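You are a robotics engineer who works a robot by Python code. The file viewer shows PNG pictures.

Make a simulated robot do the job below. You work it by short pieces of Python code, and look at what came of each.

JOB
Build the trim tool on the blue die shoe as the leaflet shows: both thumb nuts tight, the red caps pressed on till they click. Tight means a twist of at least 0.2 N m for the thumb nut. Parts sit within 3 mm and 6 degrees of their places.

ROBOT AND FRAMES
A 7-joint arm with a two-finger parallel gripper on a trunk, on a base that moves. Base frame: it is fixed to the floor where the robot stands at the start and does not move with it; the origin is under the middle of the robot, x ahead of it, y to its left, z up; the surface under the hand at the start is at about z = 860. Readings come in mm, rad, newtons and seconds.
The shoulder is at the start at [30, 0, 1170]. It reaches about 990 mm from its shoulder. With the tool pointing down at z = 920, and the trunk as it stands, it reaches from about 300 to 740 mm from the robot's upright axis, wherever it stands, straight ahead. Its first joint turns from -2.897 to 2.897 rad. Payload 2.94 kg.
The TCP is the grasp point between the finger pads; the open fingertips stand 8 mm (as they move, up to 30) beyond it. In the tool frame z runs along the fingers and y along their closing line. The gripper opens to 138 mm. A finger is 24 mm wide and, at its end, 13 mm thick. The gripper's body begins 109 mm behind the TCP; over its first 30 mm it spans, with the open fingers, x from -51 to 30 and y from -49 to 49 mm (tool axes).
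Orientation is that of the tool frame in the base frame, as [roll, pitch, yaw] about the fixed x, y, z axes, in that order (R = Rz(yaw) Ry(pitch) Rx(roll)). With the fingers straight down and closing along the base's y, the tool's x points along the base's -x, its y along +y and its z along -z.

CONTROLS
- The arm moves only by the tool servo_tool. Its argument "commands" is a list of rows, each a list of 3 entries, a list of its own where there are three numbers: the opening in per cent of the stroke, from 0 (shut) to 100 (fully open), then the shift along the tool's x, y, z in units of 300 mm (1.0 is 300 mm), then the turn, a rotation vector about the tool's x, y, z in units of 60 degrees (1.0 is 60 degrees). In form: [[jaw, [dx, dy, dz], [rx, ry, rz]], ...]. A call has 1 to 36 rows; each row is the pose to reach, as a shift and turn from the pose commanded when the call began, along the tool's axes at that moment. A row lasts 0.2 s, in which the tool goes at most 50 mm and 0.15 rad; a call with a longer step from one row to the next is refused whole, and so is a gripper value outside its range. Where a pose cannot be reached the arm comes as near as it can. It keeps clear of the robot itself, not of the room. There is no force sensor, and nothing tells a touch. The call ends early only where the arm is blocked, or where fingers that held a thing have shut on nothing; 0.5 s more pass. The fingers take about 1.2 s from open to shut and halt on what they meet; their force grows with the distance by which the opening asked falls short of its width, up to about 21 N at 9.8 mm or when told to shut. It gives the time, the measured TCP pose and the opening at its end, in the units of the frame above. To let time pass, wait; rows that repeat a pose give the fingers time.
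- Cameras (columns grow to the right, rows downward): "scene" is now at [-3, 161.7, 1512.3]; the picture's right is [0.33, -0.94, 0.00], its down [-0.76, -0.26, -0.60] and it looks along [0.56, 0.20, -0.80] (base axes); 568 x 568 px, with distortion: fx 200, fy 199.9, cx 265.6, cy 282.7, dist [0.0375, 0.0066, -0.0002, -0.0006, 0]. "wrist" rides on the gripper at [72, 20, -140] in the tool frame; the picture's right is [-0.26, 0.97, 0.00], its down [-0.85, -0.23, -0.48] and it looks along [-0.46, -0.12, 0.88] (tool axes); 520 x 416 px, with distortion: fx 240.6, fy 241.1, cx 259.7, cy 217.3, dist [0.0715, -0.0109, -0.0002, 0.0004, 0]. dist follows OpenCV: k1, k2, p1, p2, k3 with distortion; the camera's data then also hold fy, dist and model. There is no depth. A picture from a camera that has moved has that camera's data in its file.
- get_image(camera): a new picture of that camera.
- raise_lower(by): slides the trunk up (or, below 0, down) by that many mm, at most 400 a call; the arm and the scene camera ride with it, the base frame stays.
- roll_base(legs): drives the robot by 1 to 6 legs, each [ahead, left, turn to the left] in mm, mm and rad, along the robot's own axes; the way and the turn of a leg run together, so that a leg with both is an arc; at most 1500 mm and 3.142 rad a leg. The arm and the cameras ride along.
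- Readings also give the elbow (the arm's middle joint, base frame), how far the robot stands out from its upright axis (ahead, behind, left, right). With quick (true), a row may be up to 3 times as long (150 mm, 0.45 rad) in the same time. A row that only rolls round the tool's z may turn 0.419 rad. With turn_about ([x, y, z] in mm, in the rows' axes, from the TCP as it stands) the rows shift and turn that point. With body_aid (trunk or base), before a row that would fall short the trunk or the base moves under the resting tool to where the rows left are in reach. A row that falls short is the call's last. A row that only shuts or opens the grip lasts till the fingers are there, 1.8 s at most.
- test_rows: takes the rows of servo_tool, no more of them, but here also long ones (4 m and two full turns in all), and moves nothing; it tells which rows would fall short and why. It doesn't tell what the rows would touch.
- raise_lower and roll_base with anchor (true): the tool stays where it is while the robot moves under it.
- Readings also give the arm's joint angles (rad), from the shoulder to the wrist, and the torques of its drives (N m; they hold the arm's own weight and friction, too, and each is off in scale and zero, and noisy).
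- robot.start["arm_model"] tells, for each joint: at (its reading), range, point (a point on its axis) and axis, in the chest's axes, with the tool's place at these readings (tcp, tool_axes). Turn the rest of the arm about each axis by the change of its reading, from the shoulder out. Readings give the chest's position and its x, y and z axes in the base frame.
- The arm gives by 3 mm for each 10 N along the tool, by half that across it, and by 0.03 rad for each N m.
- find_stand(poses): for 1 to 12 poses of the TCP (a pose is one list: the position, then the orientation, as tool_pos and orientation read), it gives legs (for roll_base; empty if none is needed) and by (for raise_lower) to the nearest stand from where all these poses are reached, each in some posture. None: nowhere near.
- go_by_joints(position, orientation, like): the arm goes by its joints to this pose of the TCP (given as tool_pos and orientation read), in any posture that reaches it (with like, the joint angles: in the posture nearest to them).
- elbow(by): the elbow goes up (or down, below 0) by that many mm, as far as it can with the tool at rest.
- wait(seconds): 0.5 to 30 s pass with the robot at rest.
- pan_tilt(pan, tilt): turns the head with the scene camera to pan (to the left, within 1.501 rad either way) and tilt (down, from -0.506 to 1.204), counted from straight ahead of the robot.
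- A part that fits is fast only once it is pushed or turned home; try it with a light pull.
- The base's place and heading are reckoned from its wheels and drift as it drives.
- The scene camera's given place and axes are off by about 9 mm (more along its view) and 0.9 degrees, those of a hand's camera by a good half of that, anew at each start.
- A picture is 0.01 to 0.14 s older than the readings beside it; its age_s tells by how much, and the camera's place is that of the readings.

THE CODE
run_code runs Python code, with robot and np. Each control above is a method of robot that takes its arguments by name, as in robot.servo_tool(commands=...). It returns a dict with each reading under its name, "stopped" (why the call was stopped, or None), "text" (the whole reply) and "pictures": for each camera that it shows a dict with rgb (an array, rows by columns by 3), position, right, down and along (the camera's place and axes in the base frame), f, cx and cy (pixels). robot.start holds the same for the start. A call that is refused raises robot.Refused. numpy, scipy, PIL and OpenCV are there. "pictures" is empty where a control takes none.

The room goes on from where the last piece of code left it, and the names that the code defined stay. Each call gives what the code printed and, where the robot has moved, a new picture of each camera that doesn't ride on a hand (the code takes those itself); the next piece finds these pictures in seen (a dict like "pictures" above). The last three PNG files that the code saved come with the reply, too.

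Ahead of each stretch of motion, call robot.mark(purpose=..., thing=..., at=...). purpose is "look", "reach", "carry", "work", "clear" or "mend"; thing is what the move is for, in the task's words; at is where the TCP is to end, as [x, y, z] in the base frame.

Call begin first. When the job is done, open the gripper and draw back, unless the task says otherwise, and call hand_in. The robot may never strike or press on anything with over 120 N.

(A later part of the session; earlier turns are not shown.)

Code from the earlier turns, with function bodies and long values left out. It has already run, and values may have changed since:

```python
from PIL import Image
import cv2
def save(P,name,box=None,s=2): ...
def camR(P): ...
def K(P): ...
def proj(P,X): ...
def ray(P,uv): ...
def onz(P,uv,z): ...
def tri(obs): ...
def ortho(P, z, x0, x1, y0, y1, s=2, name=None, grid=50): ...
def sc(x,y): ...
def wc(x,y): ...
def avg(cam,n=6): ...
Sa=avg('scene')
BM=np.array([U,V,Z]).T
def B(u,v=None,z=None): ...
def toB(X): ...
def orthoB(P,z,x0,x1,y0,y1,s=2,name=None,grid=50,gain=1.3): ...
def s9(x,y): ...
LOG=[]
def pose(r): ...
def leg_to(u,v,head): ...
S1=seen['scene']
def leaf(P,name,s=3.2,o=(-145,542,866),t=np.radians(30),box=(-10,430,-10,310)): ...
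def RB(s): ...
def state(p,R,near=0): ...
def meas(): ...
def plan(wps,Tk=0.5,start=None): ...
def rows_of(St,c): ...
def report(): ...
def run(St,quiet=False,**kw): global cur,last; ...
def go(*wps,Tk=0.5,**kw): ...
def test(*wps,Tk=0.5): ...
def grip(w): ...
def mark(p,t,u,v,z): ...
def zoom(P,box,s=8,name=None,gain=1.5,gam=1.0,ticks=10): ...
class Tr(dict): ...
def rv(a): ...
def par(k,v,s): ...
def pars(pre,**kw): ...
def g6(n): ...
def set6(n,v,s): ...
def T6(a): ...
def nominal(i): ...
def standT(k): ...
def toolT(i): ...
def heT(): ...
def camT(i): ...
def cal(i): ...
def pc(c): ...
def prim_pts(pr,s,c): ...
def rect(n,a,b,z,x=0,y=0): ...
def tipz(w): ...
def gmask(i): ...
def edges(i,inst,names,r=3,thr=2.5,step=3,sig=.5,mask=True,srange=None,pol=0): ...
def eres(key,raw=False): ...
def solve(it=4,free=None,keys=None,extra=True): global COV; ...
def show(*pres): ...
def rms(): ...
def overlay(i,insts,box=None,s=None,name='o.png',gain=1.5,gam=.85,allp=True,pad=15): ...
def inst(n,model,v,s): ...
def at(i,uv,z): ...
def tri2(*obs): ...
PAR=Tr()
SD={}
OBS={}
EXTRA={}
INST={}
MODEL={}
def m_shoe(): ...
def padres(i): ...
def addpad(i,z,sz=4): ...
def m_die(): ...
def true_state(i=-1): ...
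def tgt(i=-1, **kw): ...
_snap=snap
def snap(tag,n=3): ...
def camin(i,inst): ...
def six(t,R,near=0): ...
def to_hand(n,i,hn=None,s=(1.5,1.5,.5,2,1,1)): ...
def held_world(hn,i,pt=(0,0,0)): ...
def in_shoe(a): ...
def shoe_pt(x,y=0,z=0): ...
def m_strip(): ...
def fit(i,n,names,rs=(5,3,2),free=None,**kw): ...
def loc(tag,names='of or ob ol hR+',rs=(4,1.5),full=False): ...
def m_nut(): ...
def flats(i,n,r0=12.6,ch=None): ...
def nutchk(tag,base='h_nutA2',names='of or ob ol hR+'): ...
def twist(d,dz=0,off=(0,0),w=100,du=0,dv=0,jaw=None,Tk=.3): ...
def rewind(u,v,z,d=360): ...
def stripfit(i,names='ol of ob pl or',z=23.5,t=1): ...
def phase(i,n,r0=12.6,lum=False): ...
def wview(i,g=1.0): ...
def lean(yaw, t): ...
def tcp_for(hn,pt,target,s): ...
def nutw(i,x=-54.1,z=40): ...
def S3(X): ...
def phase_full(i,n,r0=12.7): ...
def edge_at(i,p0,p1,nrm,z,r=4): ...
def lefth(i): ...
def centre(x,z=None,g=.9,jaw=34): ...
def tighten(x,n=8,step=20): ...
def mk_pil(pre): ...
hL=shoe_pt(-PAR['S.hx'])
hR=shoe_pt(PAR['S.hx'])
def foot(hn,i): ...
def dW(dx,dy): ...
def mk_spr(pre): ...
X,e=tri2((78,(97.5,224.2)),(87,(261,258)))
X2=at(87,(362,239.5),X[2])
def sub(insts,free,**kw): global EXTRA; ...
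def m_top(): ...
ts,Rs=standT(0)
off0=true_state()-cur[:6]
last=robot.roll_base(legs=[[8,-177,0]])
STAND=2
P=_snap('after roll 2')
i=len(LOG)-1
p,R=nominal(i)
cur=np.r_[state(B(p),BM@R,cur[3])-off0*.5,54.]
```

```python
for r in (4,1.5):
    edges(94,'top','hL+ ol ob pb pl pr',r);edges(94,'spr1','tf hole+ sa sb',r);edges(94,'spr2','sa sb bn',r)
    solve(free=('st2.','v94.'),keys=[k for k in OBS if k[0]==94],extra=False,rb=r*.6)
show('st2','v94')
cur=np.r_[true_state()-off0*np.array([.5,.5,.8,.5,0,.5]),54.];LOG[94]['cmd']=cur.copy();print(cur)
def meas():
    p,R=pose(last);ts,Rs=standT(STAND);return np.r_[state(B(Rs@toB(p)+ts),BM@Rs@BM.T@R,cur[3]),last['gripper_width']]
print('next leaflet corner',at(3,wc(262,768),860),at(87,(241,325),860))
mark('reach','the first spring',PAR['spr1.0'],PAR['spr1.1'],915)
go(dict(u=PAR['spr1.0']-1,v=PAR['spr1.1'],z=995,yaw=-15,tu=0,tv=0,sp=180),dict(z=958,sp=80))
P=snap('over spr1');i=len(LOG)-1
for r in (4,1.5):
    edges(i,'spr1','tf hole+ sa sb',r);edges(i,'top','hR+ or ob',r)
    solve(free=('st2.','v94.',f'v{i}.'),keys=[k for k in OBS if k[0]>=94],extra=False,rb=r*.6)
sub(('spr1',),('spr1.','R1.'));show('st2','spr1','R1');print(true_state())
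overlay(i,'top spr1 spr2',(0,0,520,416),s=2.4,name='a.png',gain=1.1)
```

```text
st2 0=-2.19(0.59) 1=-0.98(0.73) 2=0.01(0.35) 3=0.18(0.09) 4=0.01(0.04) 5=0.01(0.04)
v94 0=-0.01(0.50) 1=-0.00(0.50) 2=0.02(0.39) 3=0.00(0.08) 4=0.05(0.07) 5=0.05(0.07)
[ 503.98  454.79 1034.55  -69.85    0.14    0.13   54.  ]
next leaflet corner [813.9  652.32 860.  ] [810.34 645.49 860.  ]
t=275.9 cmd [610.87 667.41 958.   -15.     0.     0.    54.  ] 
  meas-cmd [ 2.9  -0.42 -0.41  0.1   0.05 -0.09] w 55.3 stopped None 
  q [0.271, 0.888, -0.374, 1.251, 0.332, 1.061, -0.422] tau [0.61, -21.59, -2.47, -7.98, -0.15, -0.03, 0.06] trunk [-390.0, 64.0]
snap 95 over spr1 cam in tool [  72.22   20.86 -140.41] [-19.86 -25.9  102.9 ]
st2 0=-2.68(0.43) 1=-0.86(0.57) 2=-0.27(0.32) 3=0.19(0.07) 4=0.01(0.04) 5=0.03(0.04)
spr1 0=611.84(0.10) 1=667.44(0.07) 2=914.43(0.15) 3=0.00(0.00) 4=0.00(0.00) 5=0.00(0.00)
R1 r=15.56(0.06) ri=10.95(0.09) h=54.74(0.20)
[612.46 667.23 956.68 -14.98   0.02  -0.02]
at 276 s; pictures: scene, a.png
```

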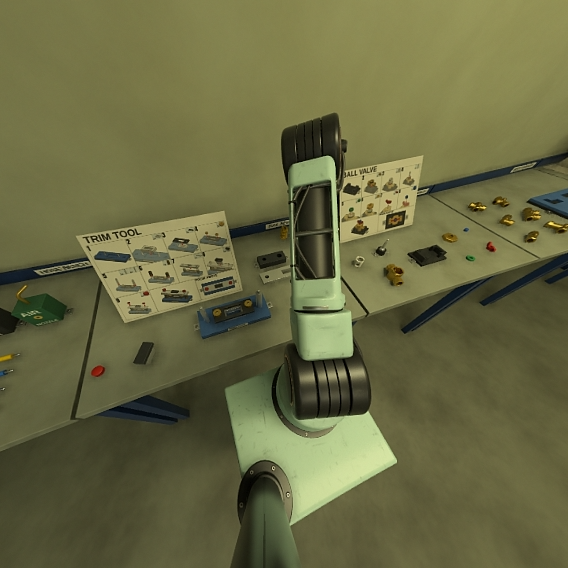

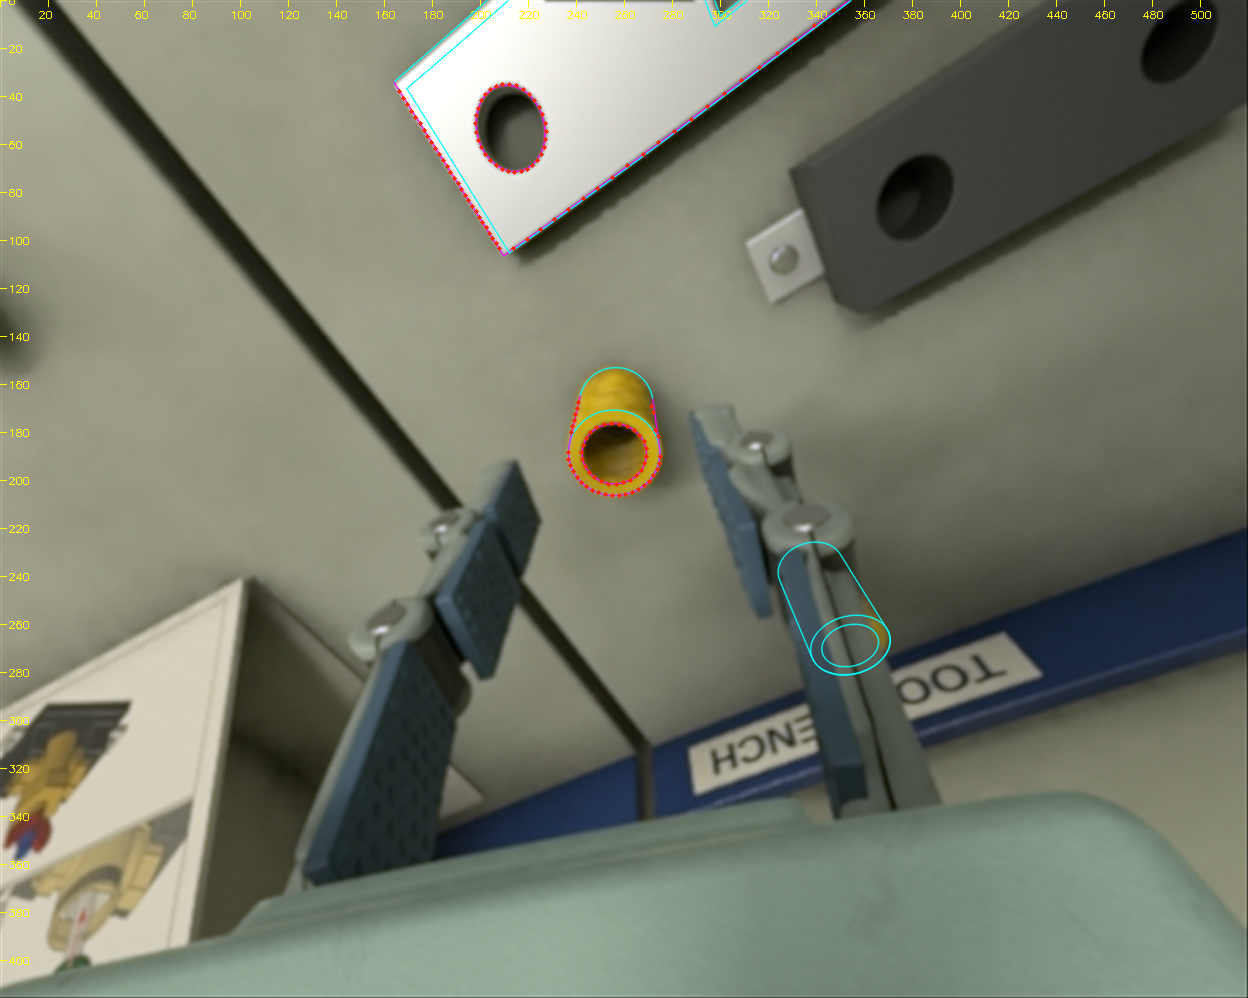

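```python
go(tgt(u=PAR['spr1.0'],v=PAR['spr1.1'],z=918.5,sp=70),Tk=.3)
P=snap('at spr1');i=len(LOG)-1
for r in (3,1.5): edges(i,'spr1','tf hole+ sa sb',r);edges(i,'top','hR+ or ob',r);solve(free=(f'v{i}.',),keys=[k for k in OBS if k[0]==i],extra=False,rb=r*.6)
print(true_state())
grip(0)
P=snap('spr1 gripped');j=len(LOG)-1
to_hand('spr1',i,s=(2,2,.4,0,.4,.4));fit(j,'h_spr1','tf hole+ bn',rs=(3,1.5));show('h_spr1')
Image.fromarray(np.hstack([overlay(i,'spr1',(215,145,295,240),7,None),overlay(j,'h_spr1',(215,145,295,240),7,None)])).save('b.png')
if 27<last['gripper_width']<33:
    mark('carry','the first spring onto the thick pillar',hR[0],hR[1],938)
    go(dict(z=1000,sp=150,dyaw=-12),dict(u=450,v=530,z=1068,yaw=-60),dict(u=hR[0]-.5,v=hR[1],z=1066,yaw=-90,sp=170),dict(z=1040,sp=55),Tk=.45)
    P=snap('spr1 over pillar');i=len(LOG)-1
    overlay(i,'shoe h_spr1',(130,0,400,270),s=4,name='a.png')
```

```text
t=277.2 cmd [610.25 667.62 919.82 -15.     0.     0.    54.  ] 
  meas-cmd [ 1.07  0.81 -1.86  0.11 -0.02 -0.06] w 55.3 stopped None 
  q [0.278, 0.942, -0.354, 1.265, 0.342, 0.993, -0.428] tau [0.53, -23.6, -2.0, -7.52, -0.19, -0.11, 0.09] trunk [-390.0, 64.0]
snap 96 at spr1 cam in tool [  72.95   18.82 -139.73] [-20.03 -25.9  102.88]
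[611.68 667.84 917.56 -14.96   0.02   0.02]
t=278.0 cmd [610.25 667.62 919.82 -15.     0.     0.     0.  ] 
  meas-cmd [ 0.99  0.75 -1.56  0.11  0.04 -0.07] w 30.8 stopped None 
  q [0.278, 0.942, -0.354, 1.265, 0.342, 0.993, -0.428] tau [0.57, -22.23, -1.76, -7.75, -0.23, 0.13, 0.08] trunk [-390.0, 64.0]
snap 97 spr1 gripped cam in tool [  72.9    18.88 -139.7 ] [-19.99 -25.9  102.88]
h_spr1 0=-0.57(0.19) 1=-0.51(0.24) 2=-3.19(0.37) 3=14.96(0.00) 4=0.21(0.25) 5=-0.32(0.28)
t=281.8 cmd [ 326.1   448.76 1040.    -90.      0.      0.      0.  ] 
  meas-cmd [ 0.18  0.64 -1.91  0.1  -0.08  0.37] w 30.8 stopped None 
  q [-0.611, 0.044, -0.625, 2.3, 0.038, 0.81, 1.522] tau [0.43, -8.04, 0.25, -7.45, -0.24, -0.1, 0.15] trunk [-390.0, 64.0]
snap 98 spr1 over pillar cam in tool [  72.35   20.37 -139.1 ] [-19.98 -26.17 102.75]
at 282 s; pictures: scene, b.png, a.png
```

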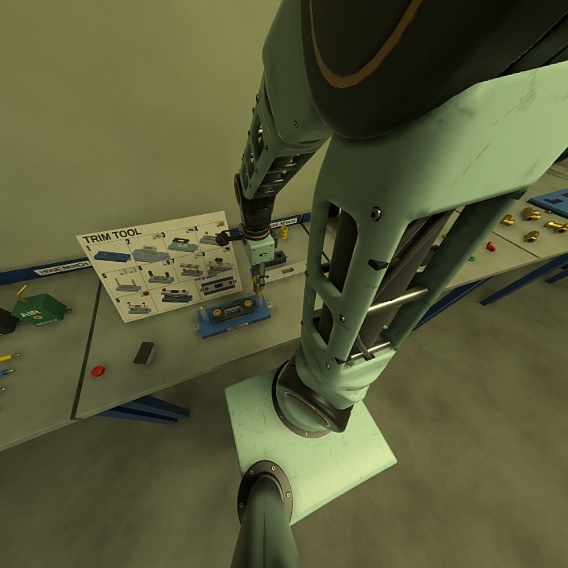

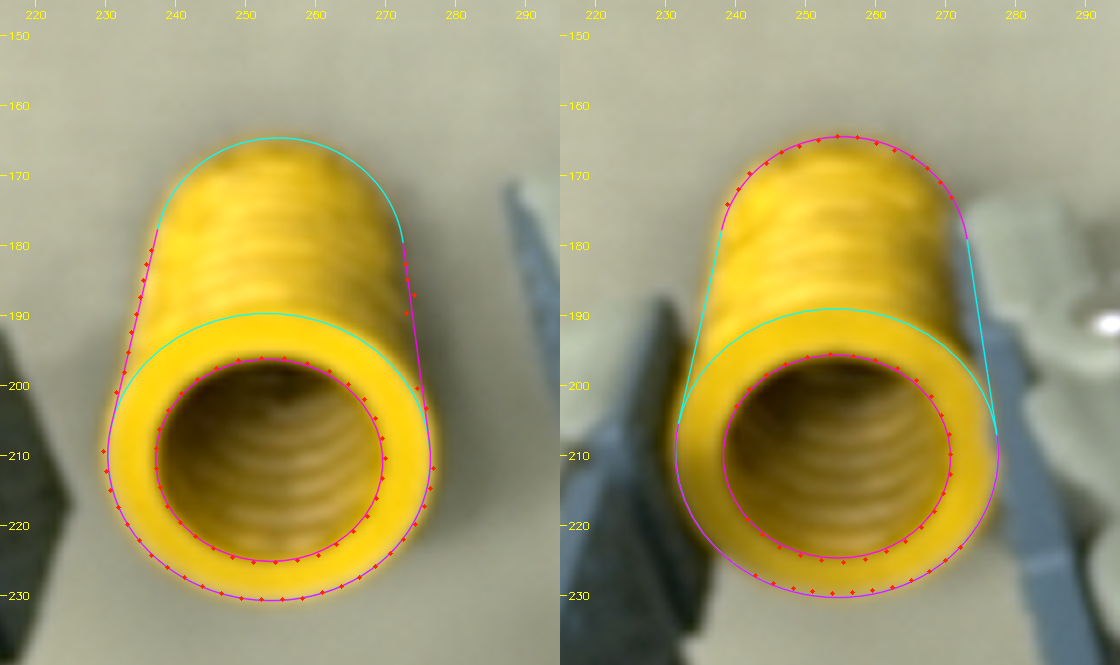

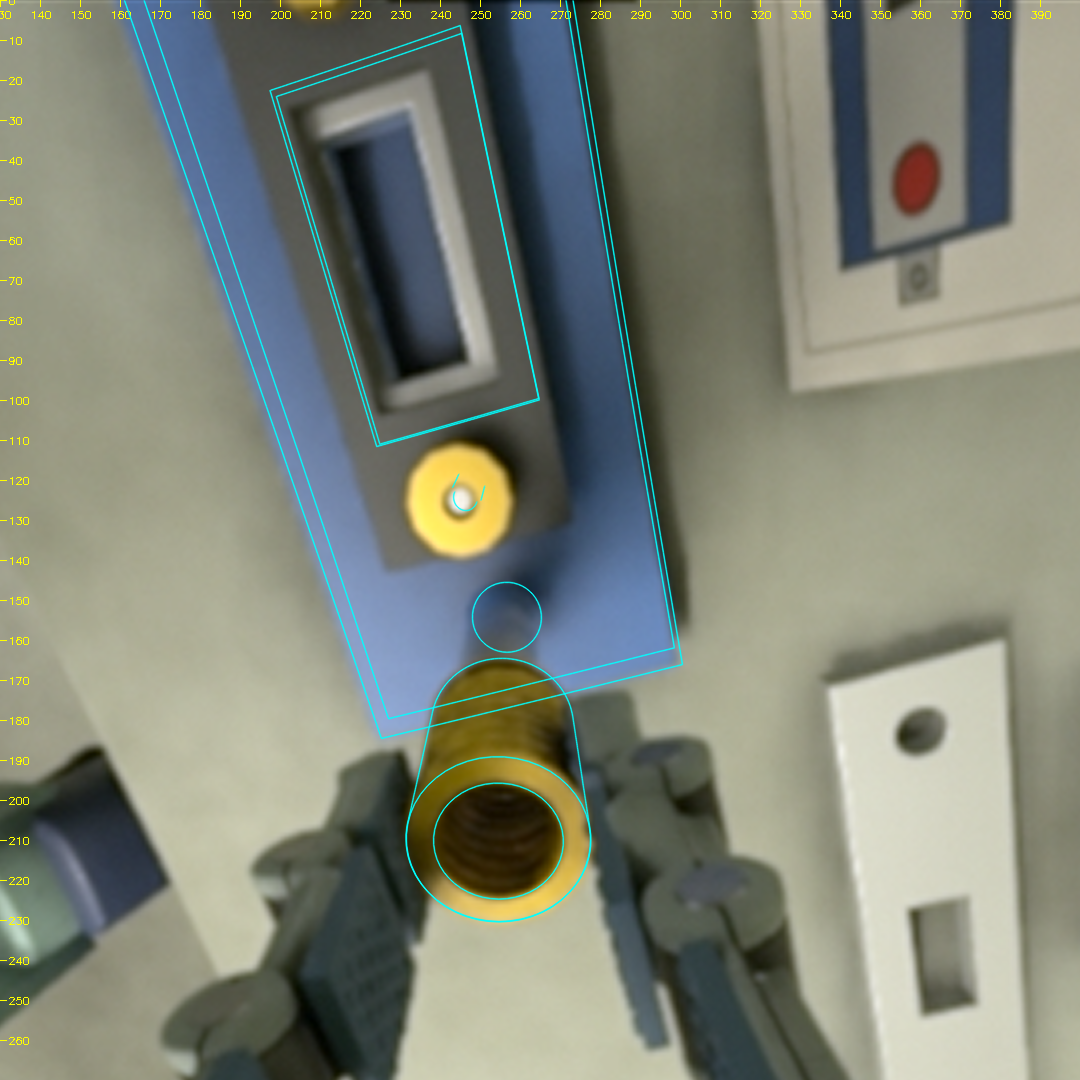

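```python
for r in (4,1.5):
    edges(98,'shoe','of or ob',r);solve(free=('st2.','v94.','v95.','v96.','v98.'),keys=[k for k in OBS if k[0]>=94 and not k[1].startswith('h_')],extra=False,rb=r*.6)
show('st2','v98');print(true_state()-cur[:6])
inst('pR','pil2',[*shoe_pt(94.37,0,94.8),0,0,0],(2,2,.3,0,1,1));fit(93,'pR','tf sa sb',rs=(2,1.3),mask=False,thr=1.5);print('pillar',in_shoe(g6('pR')))
def sprfoot(hn,i,pre): a=in_shoe(held_world(hn,i,(0,0,-PAR[pre+'.h'])));print('  spring foot',a,'top',in_shoe(held_world(hn,i))[:3]);return a
a=sprfoot('h_spr1',98,'R1')
Image.fromarray(np.hstack([overlay(93,'pR shoe',(215,100,305,200),7,None),overlay(98,'pR shoe',(215,100,305,200),7,None)])).save('b.png')
```

```text
st2 0=-2.91(0.31) 1=-0.14(0.37) 2=-0.35(0.28) 3=0.12(0.05) 4=0.01(0.04) 5=0.03(0.04)
v98 0=0.00(0.38) 1=0.68(0.36) 2=-0.05(0.44) 3=-0.04(0.07) 4=0.05(0.08) 5=-0.00(0.08)
[-0.16  2.05 -2.44 -0.04 -0.08  0.3 ]
pillar [94.29  0.49 94.78  1.59 -0.73 -0.44]
  spring foot [ 93.04   2.2  100.44 -73.49  -0.4    0.09] top [ 93.12   2.58 155.18]
at 282 s; pictures: b.png
```

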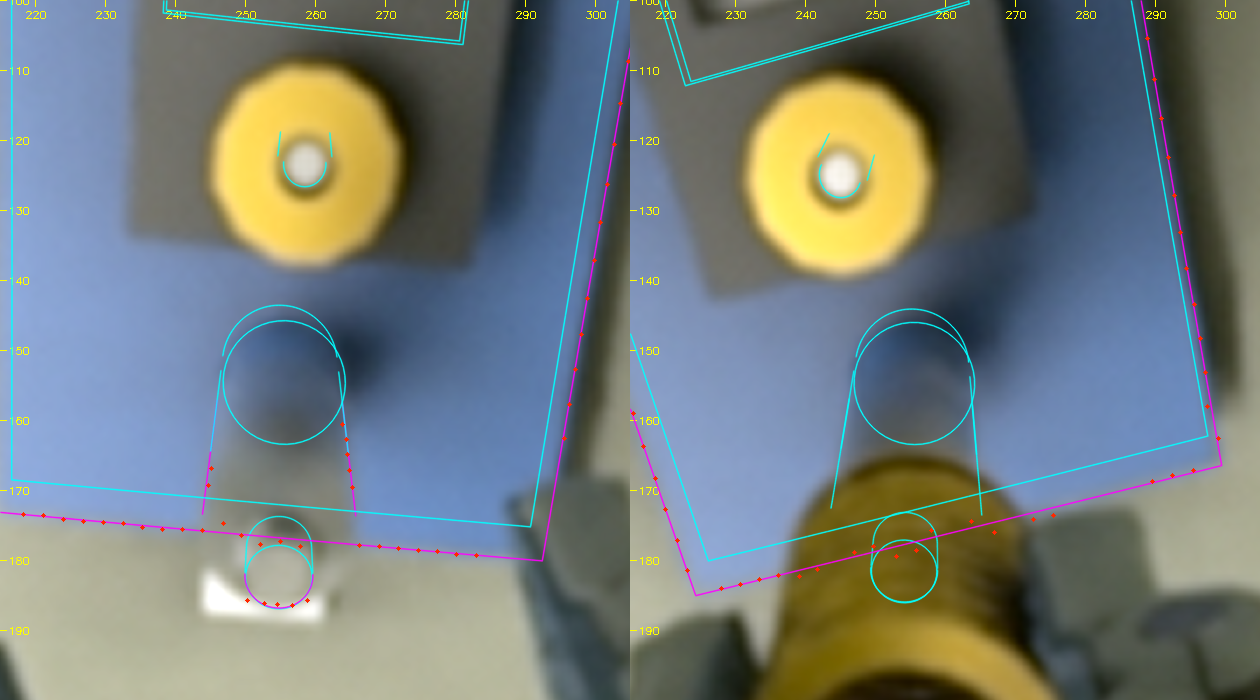

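```python
def hmask(i,hn,pad=3):
    c,R=camin(i,hn);uv=np.vstack([pc((prim_pts(pr,np.linspace(0,1,30),c)-c)@R) for pr in MODEL[INST[hn]]().values()]);uv=uv[uv[:,0]>-900]
    uv=np.vstack([uv+d for d in((pad,0),(-pad,0),(0,pad),(0,-pad))])
    LOG[i].setdefault('mask',[]).append(cv2.convexHull(uv.astype(np.float32))[:,0])
def loc(tag,names='of or ob ol',rs=(4,1.5),held=None):
    snap(tag);i=len(LOG)-1
    if held:
        for h in held.split(): hmask(i,h)
    for r in rs:
        edges(i,'shoe',names,r);solve(free=(f'v{i}.',),keys=[(i,'shoe')],extra=False,rb=r*.6)
    print('  true-cmd',true_state()-cur[:6],'res',np.median(abs(eres((i,'shoe'),True))).round(2),'sd',np.round([SD[f'v{i}.{k}'] for k in range(3)],2));return i
d=dW(94.35-a[0],.1-a[1])
go(dict(du=.85*d[0],dv=.85*d[1],dz=-7,sp=30),dict(dz=-8,sp=30),Tk=.2)
i=loc('spr1 on tip','of or ob',held='h_spr1');a=sprfoot('h_spr1',i,'R1')
```

```text
t=282.9 cmd [ 327.16  446.94 1025.    -90.      0.      0.      0.  ] 
  meas-cmd [-0.35  0.86  0.11  0.02 -0.2   0.26] w 30.8 stopped None 
  q [-0.6, 0.072, -0.625, 2.321, 0.065, 0.766, 1.492] tau [1.1, -8.05, -0.04, -6.77, -0.25, -0.12, 0.05] trunk [-390.0, 64.0]
snap 99 spr1 on tip cam in tool [  71.36   20.8  -138.99] [-20.05 -26.11 102.7 ]
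  true-cmd [ 0.08  2.23 -0.43 -0.01 -0.15  0.18] res 0.11 sd [0.41 0.25 0.43]
  spring foot [ 94.52   0.54  87.45 -73.46  -0.46  -0.04] top [ 94.48   0.98 142.19]
at 283 s; pictures: scene
```

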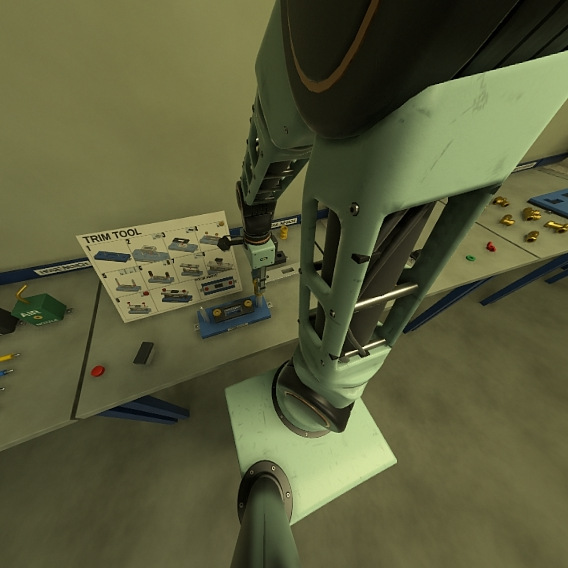

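```python
go(dict(du=-.15,dv=-.6,dz=-4,sp=20),dict(dz=-12,sp=22),dict(dz=-20,sp=45),Tk=.2)
i=loc('spr1 half','of or ob',held='h_spr1');a=sprfoot('h_spr1',i,'R1')
Image.fromarray(np.hstack([overlay(j,'h_spr1',(215,145,295,240),7,None) for j in (i-1,i)])).save('b.png')
```

```text
t=284.8 cmd [327.01 446.34 989.   -90.     0.     0.     0.  ] 
  meas-cmd [-0.45  1.91 -1.49  0.02 -0.09  0.26] w 30.8 stopped None 
  q [-0.565, 0.168, -0.604, 2.363, 0.161, 0.649, 1.403] tau [-0.02, -9.78, -0.34, -6.22, -0.29, -0.01, 0.23] trunk [-390.0, 64.0]
snap 100 spr1 half cam in tool [  71.84   19.27 -141.54] [-20.   -26.07 102.66]
  true-cmd [-0.3   1.81 -0.68  0.03 -0.09  0.21] res 0.14 sd [0.5  0.22 0.42]
  spring foot [ 93.98  -0.44  51.2  -73.43  -0.41  -0.01] top [ 93.97  -0.05 105.94]
at 285 s; pictures: scene, b.png
```

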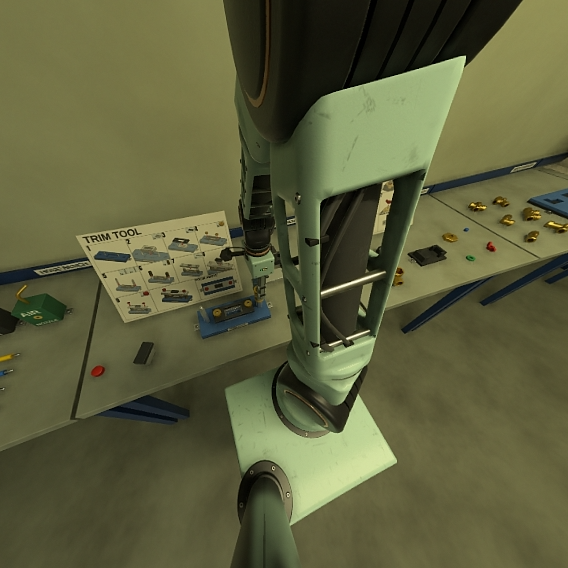

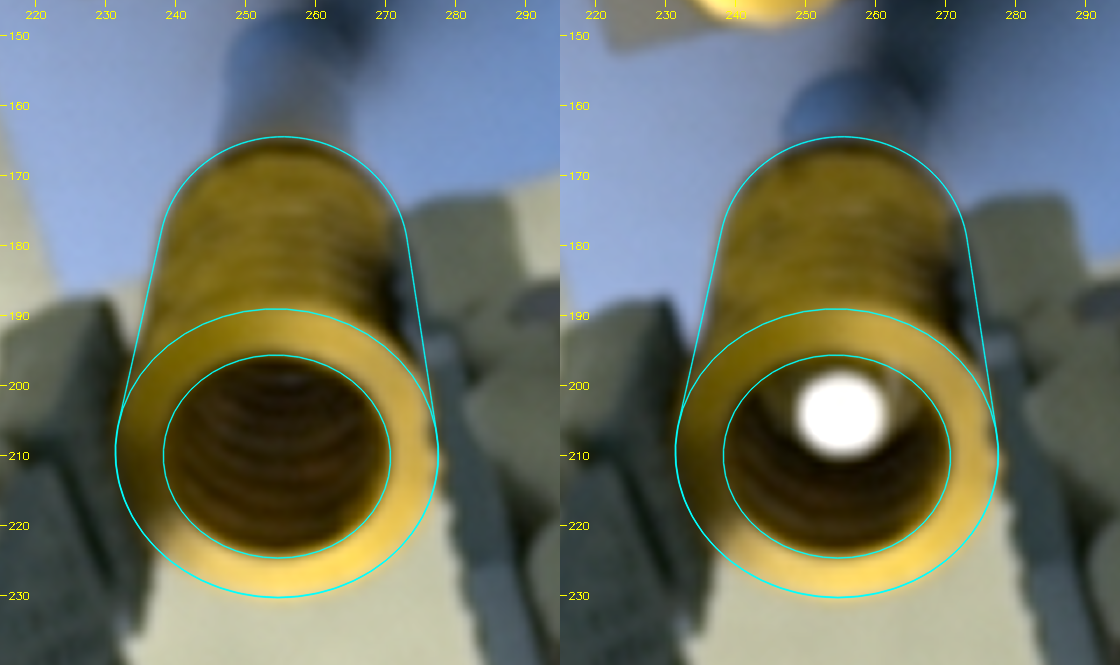

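```python
go(dict(du=.3,dv=.3,dz=-44,sp=60),dict(dz=-7.7,sp=25),Tk=.25)
i=loc('spr1 down','of or ob',held='h_spr1');a=sprfoot('h_spr1',i,'R1')
print('rail',at(95,(269,311),860),at(95,(480,233),860))
overlay(i,'h_spr1',(195,130,315,280),6,'b.png')
W=(dict(z=1030,sp=140),dict(u=470,v=600,z=1030),dict(u=PAR['spr2.0']-1.3,v=PAR['spr2.1']-.5,z=975,sp=180),dict(z=955,sp=60))
test(*W,dict(z=918))
```

```text
t=286.4 cmd [327.31 446.64 937.3  -90.     0.     0.     0.  ] 
  meas-cmd [ 1.21  0.15  1.41 -0.09 -0.14  0.26] w 30.8 stopped None 
  q [-0.511, 0.316, -0.564, 2.395, 0.354, 0.506, 1.223] tau [0.64, -7.12, -0.8, -3.85, -0.25, -0.1, 0.09] trunk [-390.0, 64.0]
snap 101 spr1 down cam in tool [  73.23   19.69 -141.06] [-20.07 -26.   102.74]
  true-cmd [ 0.69  0.84  2.25 -0.12 -0.09  0.21] res 0.18 sd [0.5  0.17 0.37]
  spring foot [ 95.29  -1.08   2.43 -73.58  -0.4   -0.01] top [95.28 -0.69 57.17]
rail [704.9  854.16 860.  ] [437.98 860.69 860.  ]
20 rows: every row is in reach
at 286 s; pictures: scene, b.png
```

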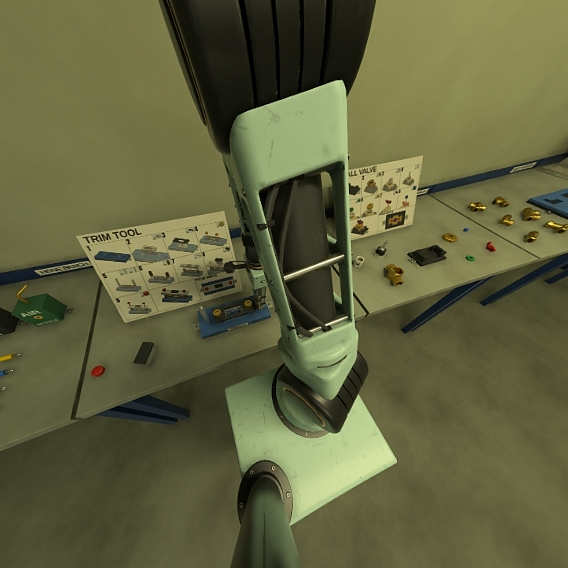

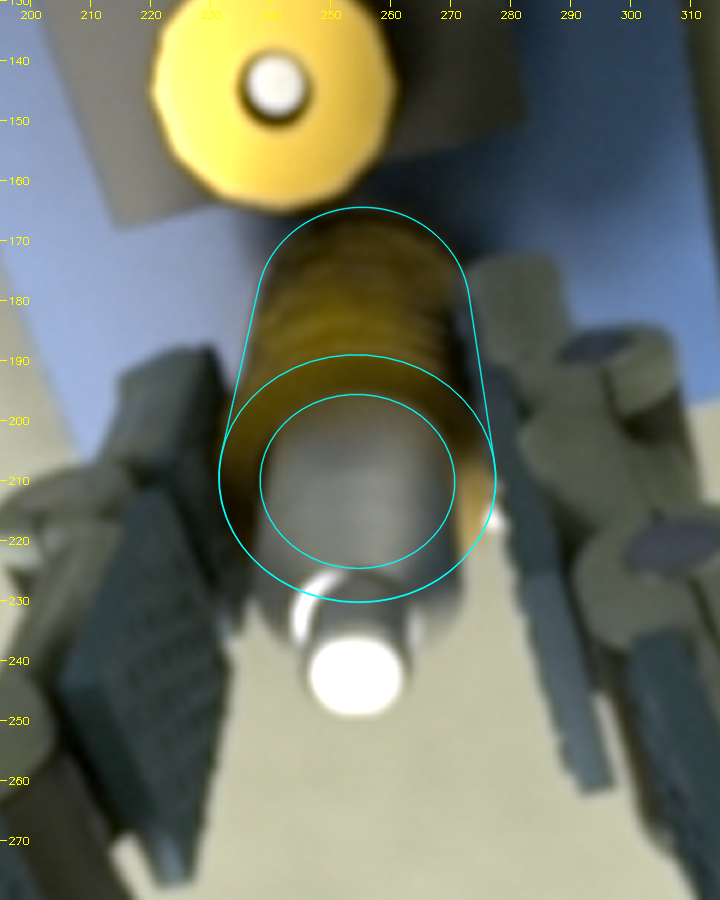

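```python
mark('clear','the first spring',327,447,1030)
go(dict(du=-.7,dv=.8,t=.15),dict(jaw=52,t=.3),Tk=.1,quiet=True)
i=loc('spr1 released','of or ob',held='h_spr1')
inst('sR','spr1',[*shoe_pt(94.37,0,54.7),0,0,0],(.5,.5,3,0,.5,.5));fit(i,'sR','top',rs=(3,1.5),mask=False,srange=[(.2,.8)]);print(in_shoe(g6('sR')),SD['sR.2'])
overlay(i,'sR pR',(195,130,315,280),6,'b.png')
mark('reach','the second spring',PAR['spr2.0'],PAR['spr2.1'],918)
go(*W)
P=snap('over spr2');i=len(LOG)-1
for r in (4,1.5):
    edges(i,'spr2','tf hole+ sa sb',r);sub(('spr2',),('spr2.','R2.',f'v{i}.'),rb=r*.6)
show('spr2','R2');print(true_state())
overlay(i,'spr2',(0,0,520,416),s=2.2,name='a.png',gain=1.3)
```

```text
snap 102 spr1 released cam in tool [  73.15   18.72 -139.64] [-19.97 -25.79 102.82]
  true-cmd [-0.03  1.64 -0.98 -0.12 -0.18  0.19] res 0.13 sd [0.42 0.18 0.36]
[94.23 -0.13 55.91  1.59 -0.01 -0.01] 1.1474504903807285
t=291.7 cmd [572.05 786.38 955.   -90.     0.     0.    52.  ] 
  meas-cmd [-1.04  2.74 -1.48 -0.09 -0.26  0.14] w 52.2 stopped None 
  q [0.253, 1.309, -0.506, 0.419, 0.492, 1.466, 1.114] tau [-0.18, -26.0, -1.64, -7.75, -0.21, -0.08, 0.08] trunk [-390.0, 64.0]
snap 103 over spr2 cam in tool [  71.91   18.32 -140.04] [-19.92 -25.9  102.84]
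spr2 0=574.09(0.22) 1=787.61(0.25) 2=914.35(0.35) 3=0.00(0.00) 4=0.00(0.00) 5=0.00(0.00)
R2 r=15.52(0.08) ri=11.00(0.12) h=54.56(0.37)
[571.21 787.27 953.82 -90.13  -0.24   0.17]
at 292 s; pictures: scene, b.png, a.png
```

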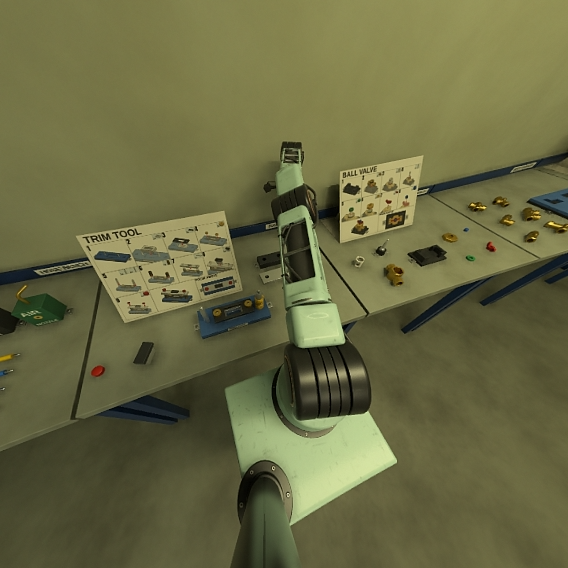

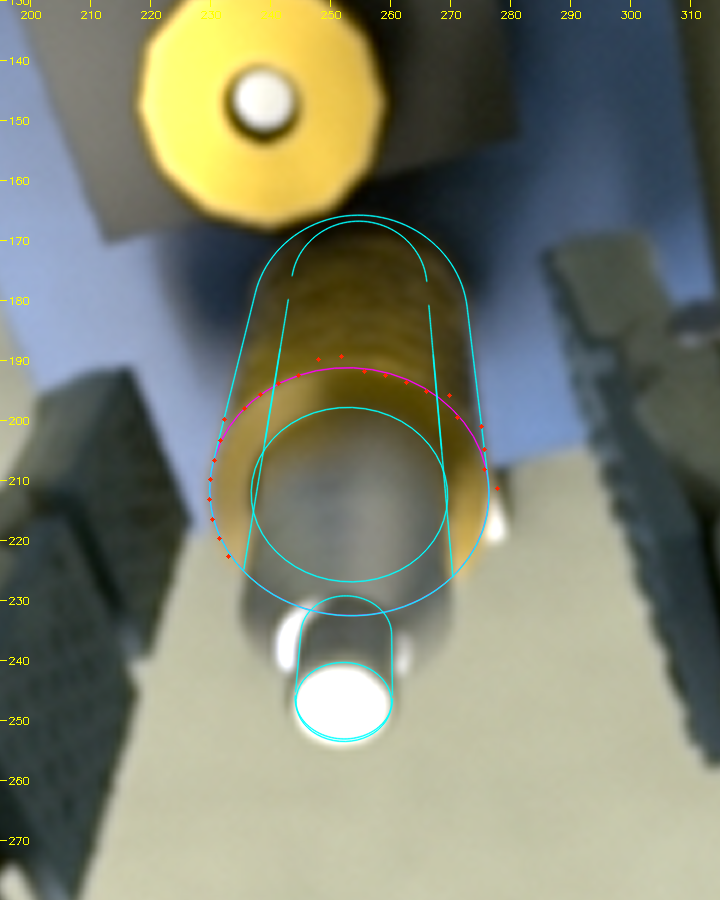

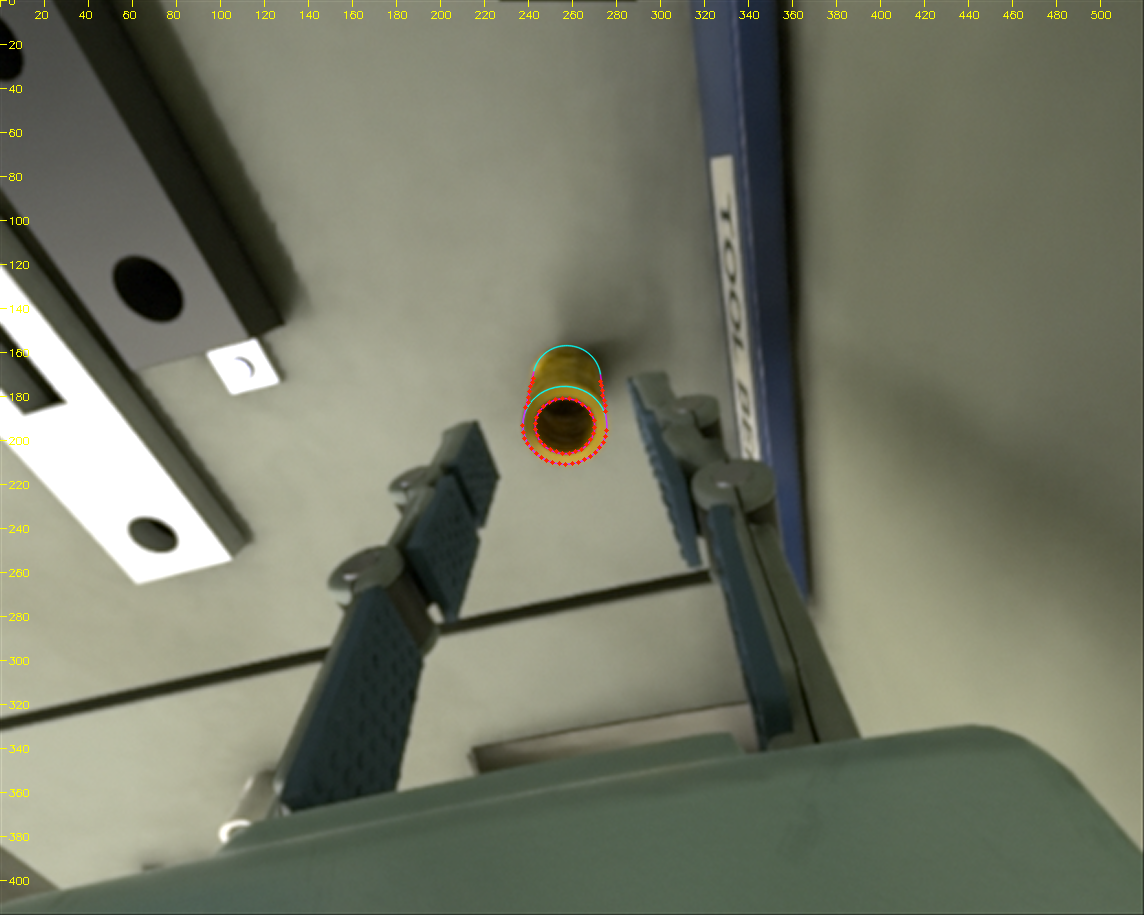

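```python
go(tgt(u=PAR['spr2.0']-.5,v=PAR['spr2.1'],z=940,sp=50),tgt(z=918.5,sp=70),Tk=.3)
P=snap('at spr2');i=len(LOG)-1
for r in (3,1.5): edges(i,'spr2','tf hole+ sa sb',r);sub(('spr2',),('spr2.','R2.',f'v{i}.',f'v{i-1}.'),rb=r*.6)
print(true_state())
grip(0)
P=snap('spr2 gripped');j=len(LOG)-1
to_hand('spr2',i,s=(2,2,.4,0,.4,.4));fit(j,'h_spr2','tf hole+ bn',rs=(3,1.5));show('h_spr2')
Image.fromarray(np.hstack([overlay(i,'spr2',(215,145,295,240),7,None),overlay(j,'h_spr2',(215,145,295,240),7,None)])).save('b.png')
if 27<last['gripper_width']<33:
    mark('carry','the second spring onto the thin pillar',hL[0],hL[1],938)
    go(dict(z=945,sp=120),dict(u=545,v=735,z=1000),dict(u=420,v=510,z=1066),dict(u=hL[0],v=hL[1]-1.5,z=1066,sp=190),dict(z=1040,sp=55),Tk=.45)
    i=loc('spr2 over pillar',held='h_spr2');a=sprfoot('h_spr2',i,'R2')
    inst('pL','pil1',[*shoe_pt(-94.37,0,94.8),0,0,0],(2,2,.3,0,1,1))
    overlay(i,'shoe h_spr2 pL pR sR',(150,90,390,340),s=4.4,name='a.png')
```

```text
t=293.1 cmd [574.42 786.73 919.68 -90.     0.     0.    52.  ] 
  meas-cmd [ 0.61  0.16 -2.16 -0.09 -0.26  0.14] w 52.2 stopped None 
  q [0.253, 1.346, -0.497, 0.45, 0.492, 1.401, 1.101] tau [0.16, -26.76, -1.54, -7.45, -0.11, -0.08, 0.11] trunk [-390.0, 64.0]
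snap 104 at spr2 cam in tool [  71.13   20.52 -139.65] [-19.89 -25.88 102.8 ]
[575.7  786.5  917.43 -90.11  -0.22   0.18]
t=293.8 cmd [574.42 786.73 919.68 -90.     0.     0.     0.  ] 
  meas-cmd [ 0.38  0.75 -2.16 -0.09 -0.26  0.14] w 31.1 stopped None 
  q [0.251, 1.347, -0.497, 0.449, 0.492, 1.403, 1.103] tau [1.33, -25.87, -1.58, -7.88, -0.16, 0.04, 0.13] trunk [-390.0, 64.0]
snap 105 spr2 gripped cam in tool [  72.08   19.47 -140.15] [-19.87 -26.03 102.83]
h_spr2 0=-0.06(0.19) 1=-1.61(0.23) 2=-3.34(0.37) 3=90.11(0.00) 4=-0.12(0.27) 5=0.45(0.33)
t=298.7 cmd [ 137.92  452.48 1040.    -90.      0.      0.      0.  ] 
  meas-cmd [ 1.71  0.68 -1.2  -0.26 -0.2   0.2 ] w 31.1 stopped None 
  q [-0.894, 0.173, -0.403, 2.145, 0.096, 0.841, 1.998] tau [0.05, -11.45, -0.42, -7.15, -0.34, -0.06, 0.15] trunk [-390.0, 64.0]
snap 106 spr2 over pillar cam in tool [  72.48   18.06 -140.45] [-19.93 -26.09 102.74]
  true-cmd [ 0.5   1.1  -1.17 -0.25 -0.12  0.24] res 0.27 sd [0.26 0.29 0.43]
  spring foot [-95.83  -0.08 102.12   1.44   0.31   0.37] top [-95.48  -0.37 156.32]
at 299 s; pictures: scene, b.png, a.png
```

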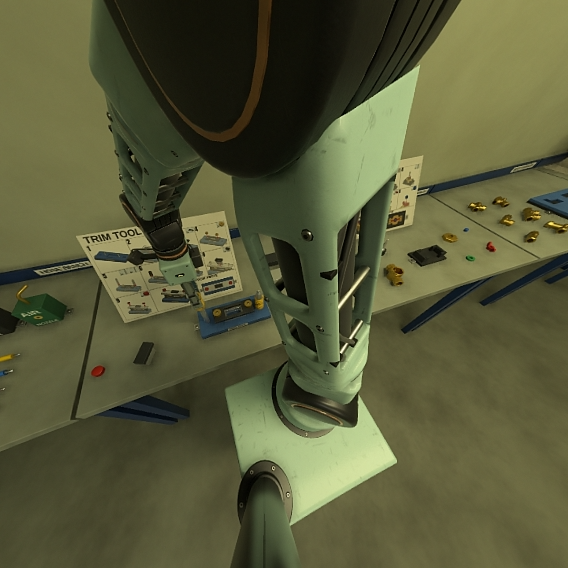

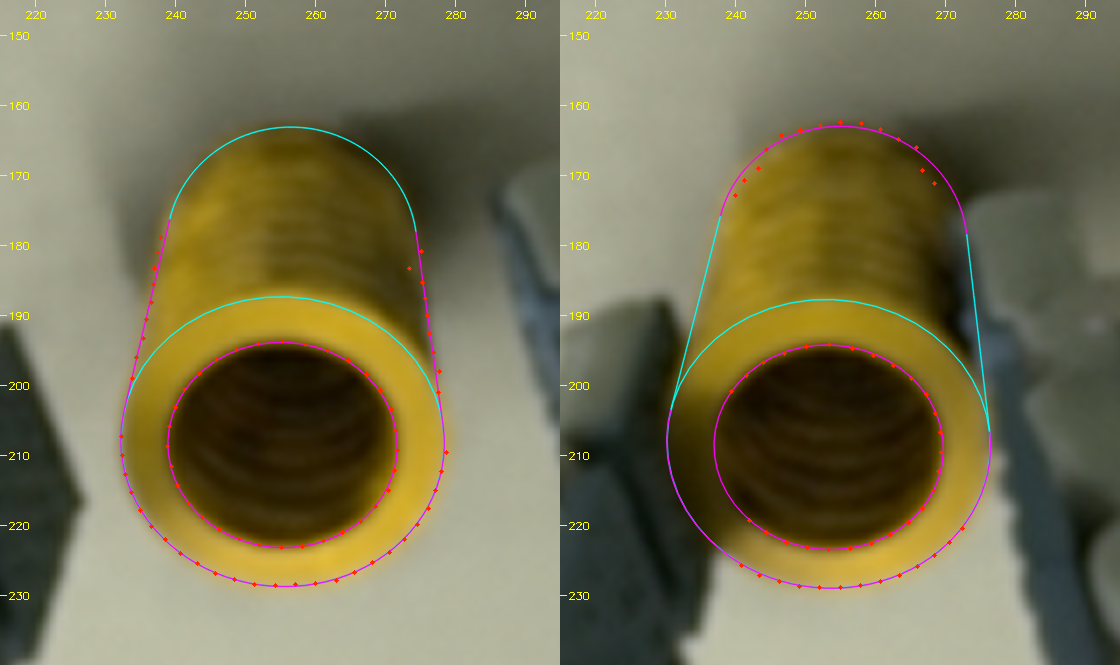

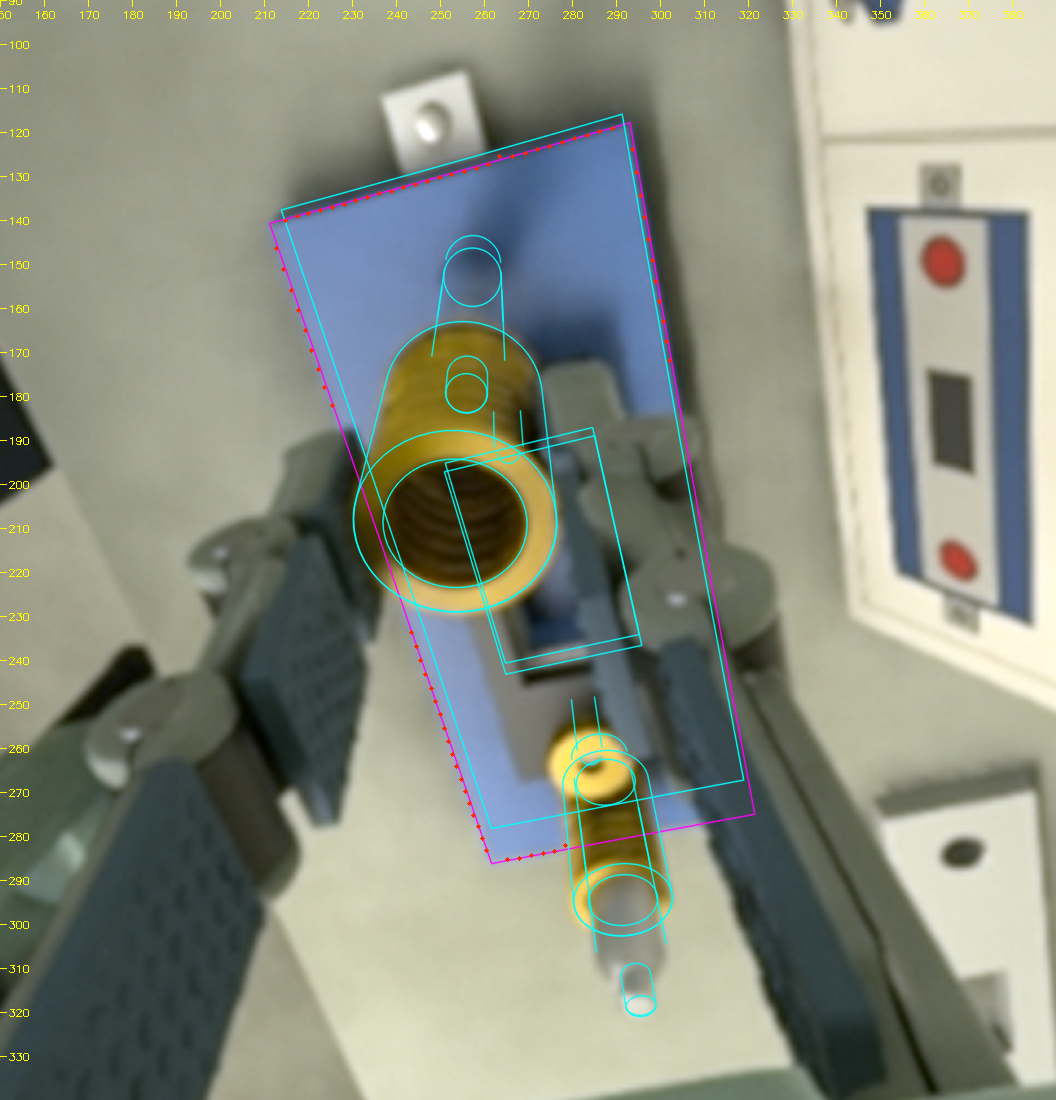

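```python
go(dict(du=1.2,dv=.2,dz=-7,sp=35),dict(dz=-20,sp=40),dict(dz=-68,sp=75),dict(dz=-4.5,sp=30),Tk=.25)
i=loc('spr2 down',held='h_spr2');a=sprfoot('h_spr2',i,'R2')
overlay(i,'h_spr2 pL',(195,130,315,280),6,'b.png')
```

```text
t=301.3 cmd [139.12 452.68 940.5  -90.     0.     0.     0.  ] 
  meas-cmd [ 1.1   2.56  0.2  -0.03 -0.14  0.14] w 31.1 stopped None 
  q [-0.853, 0.396, -0.379, 2.215, 0.274, 0.574, 1.836] tau [0.38, -12.79, -0.79, -5.46, -0.17, -0.05, 0.13] trunk [-390.0, 64.0]
snap 107 spr2 down cam in tool [  73.9    19.86 -137.9 ] [-19.86 -26.05 102.91]
  true-cmd [-0.96  2.94 -0.96 -0.17 -0.14  0.17] res 0.23 sd [0.18 0.23 0.43]
  spring foot [-96.08   1.95   2.83   1.53   0.3    0.3 ] top [-95.8    1.66  57.03]
at 301 s; pictures: scene, b.png
```

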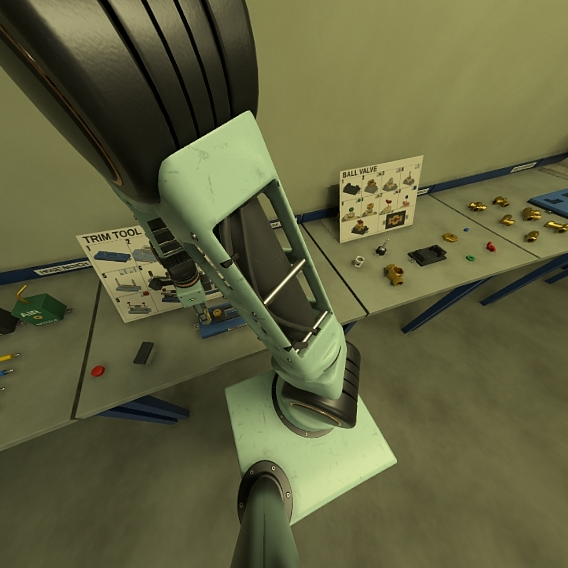

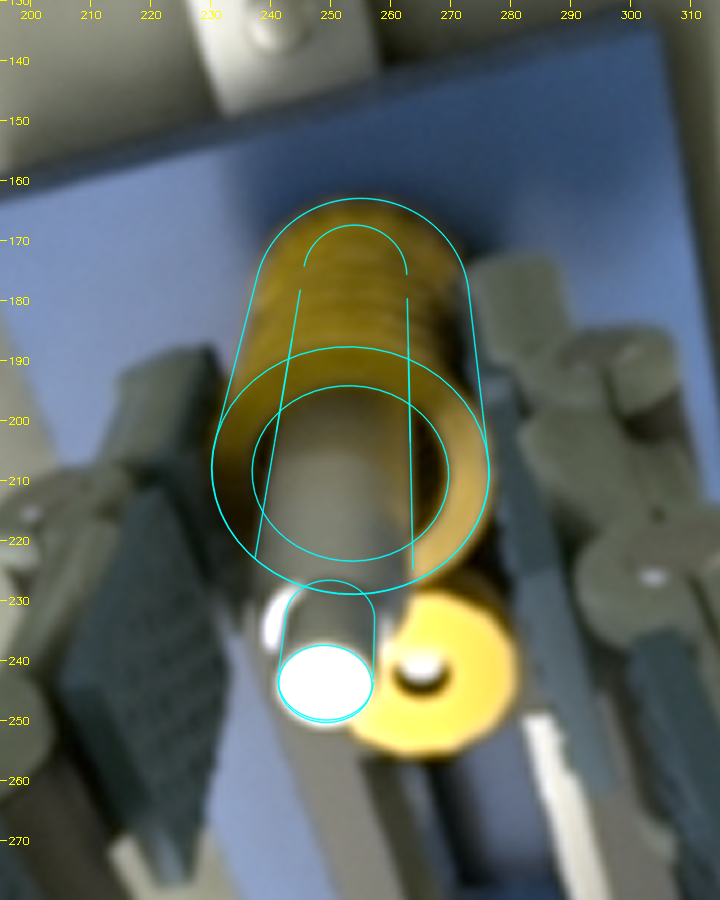

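```python
d=dW(-94.37-(-95.95),-1.8)
go(dict(du=.85*d[0],dv=.85*d[1],dz=-1.2,t=.25),dict(dz=-2.2,t=.2),Tk=.15)
i=loc('spr2 down',held='h_spr2');a=sprfoot('h_spr2',i,'R2')
print('rack front',at(87,(237,120),887),at(87,(240,56),887),at(78,(220,144),860))
mark('clear','the second spring',138,453,1030)
go(dict(jaw=52,t=.3),Tk=.1,quiet=True)
i=loc('spr2 released',held='h_spr2')
inst('sL','spr2',[*shoe_pt(-94.37,0,54.7),0,0,0],(2,2,.5,0,.5,.5));fit(i,'sL','top hole+',rs=(3,1.5),mask=False,srange=[(.2,.8)]);print(in_shoe(g6('sL')))
fit(i,'pL','top-',rs=(3,1.5),mask=False);print('pL',in_shoe(g6('pL')))
OBS.pop((93,'pR'));fit(102,'pR','top-',rs=(3,1.5),mask=False);print('pR',in_shoe(g6('pR')))
overlay(i,'sL pL',(195,130,315,280),6,'b.png')
```

```text
t=302.3 cmd [140.42 451.12 937.1  -90.     0.     0.     0.  ] 
  meas-cmd [-0.85  1.91  1.3  -0.21  0.04  0.37] w 31.0 stopped None 
  q [-0.848, 0.394, -0.377, 2.224, 0.279, 0.564, 1.829] tau [1.94, -10.77, -0.89, -3.7, -0.44, 0.23, 0.07] trunk [-390.0, 64.0]
snap 108 spr2 down cam in tool [  72.18   20.86 -140.16] [-19.92 -25.98 102.67]
  true-cmd [-1.24  3.47  1.36 -0.2   0.07  0.38] res 0.2 sd [0.17 0.24 0.44]
  spring foot [-95.25   1.14   1.76   1.49   0.5    0.52] top [-94.77   0.66  55.96]
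rack front [452.7 630.3 887. ] [398.4  631.89 887.  ] [460.38 629.66 860.  ]
snap 109 spr2 released cam in tool [  70.73   20.06 -139.95] [-19.86 -25.97 102.69]
  true-cmd [ 0.12  3.35 -2.34 -0.35  0.03  0.19] res 0.19 sd [0.17 0.24 0.44]
[-94.36   0.67  54.88   1.59  -0.07  -0.  ]
pL [-94.48   0.11  94.77   1.59  -0.03   0.12]
pR [94.61  0.24 94.77  1.59  0.05  0.18]
at 303 s; pictures: scene, b.png
```

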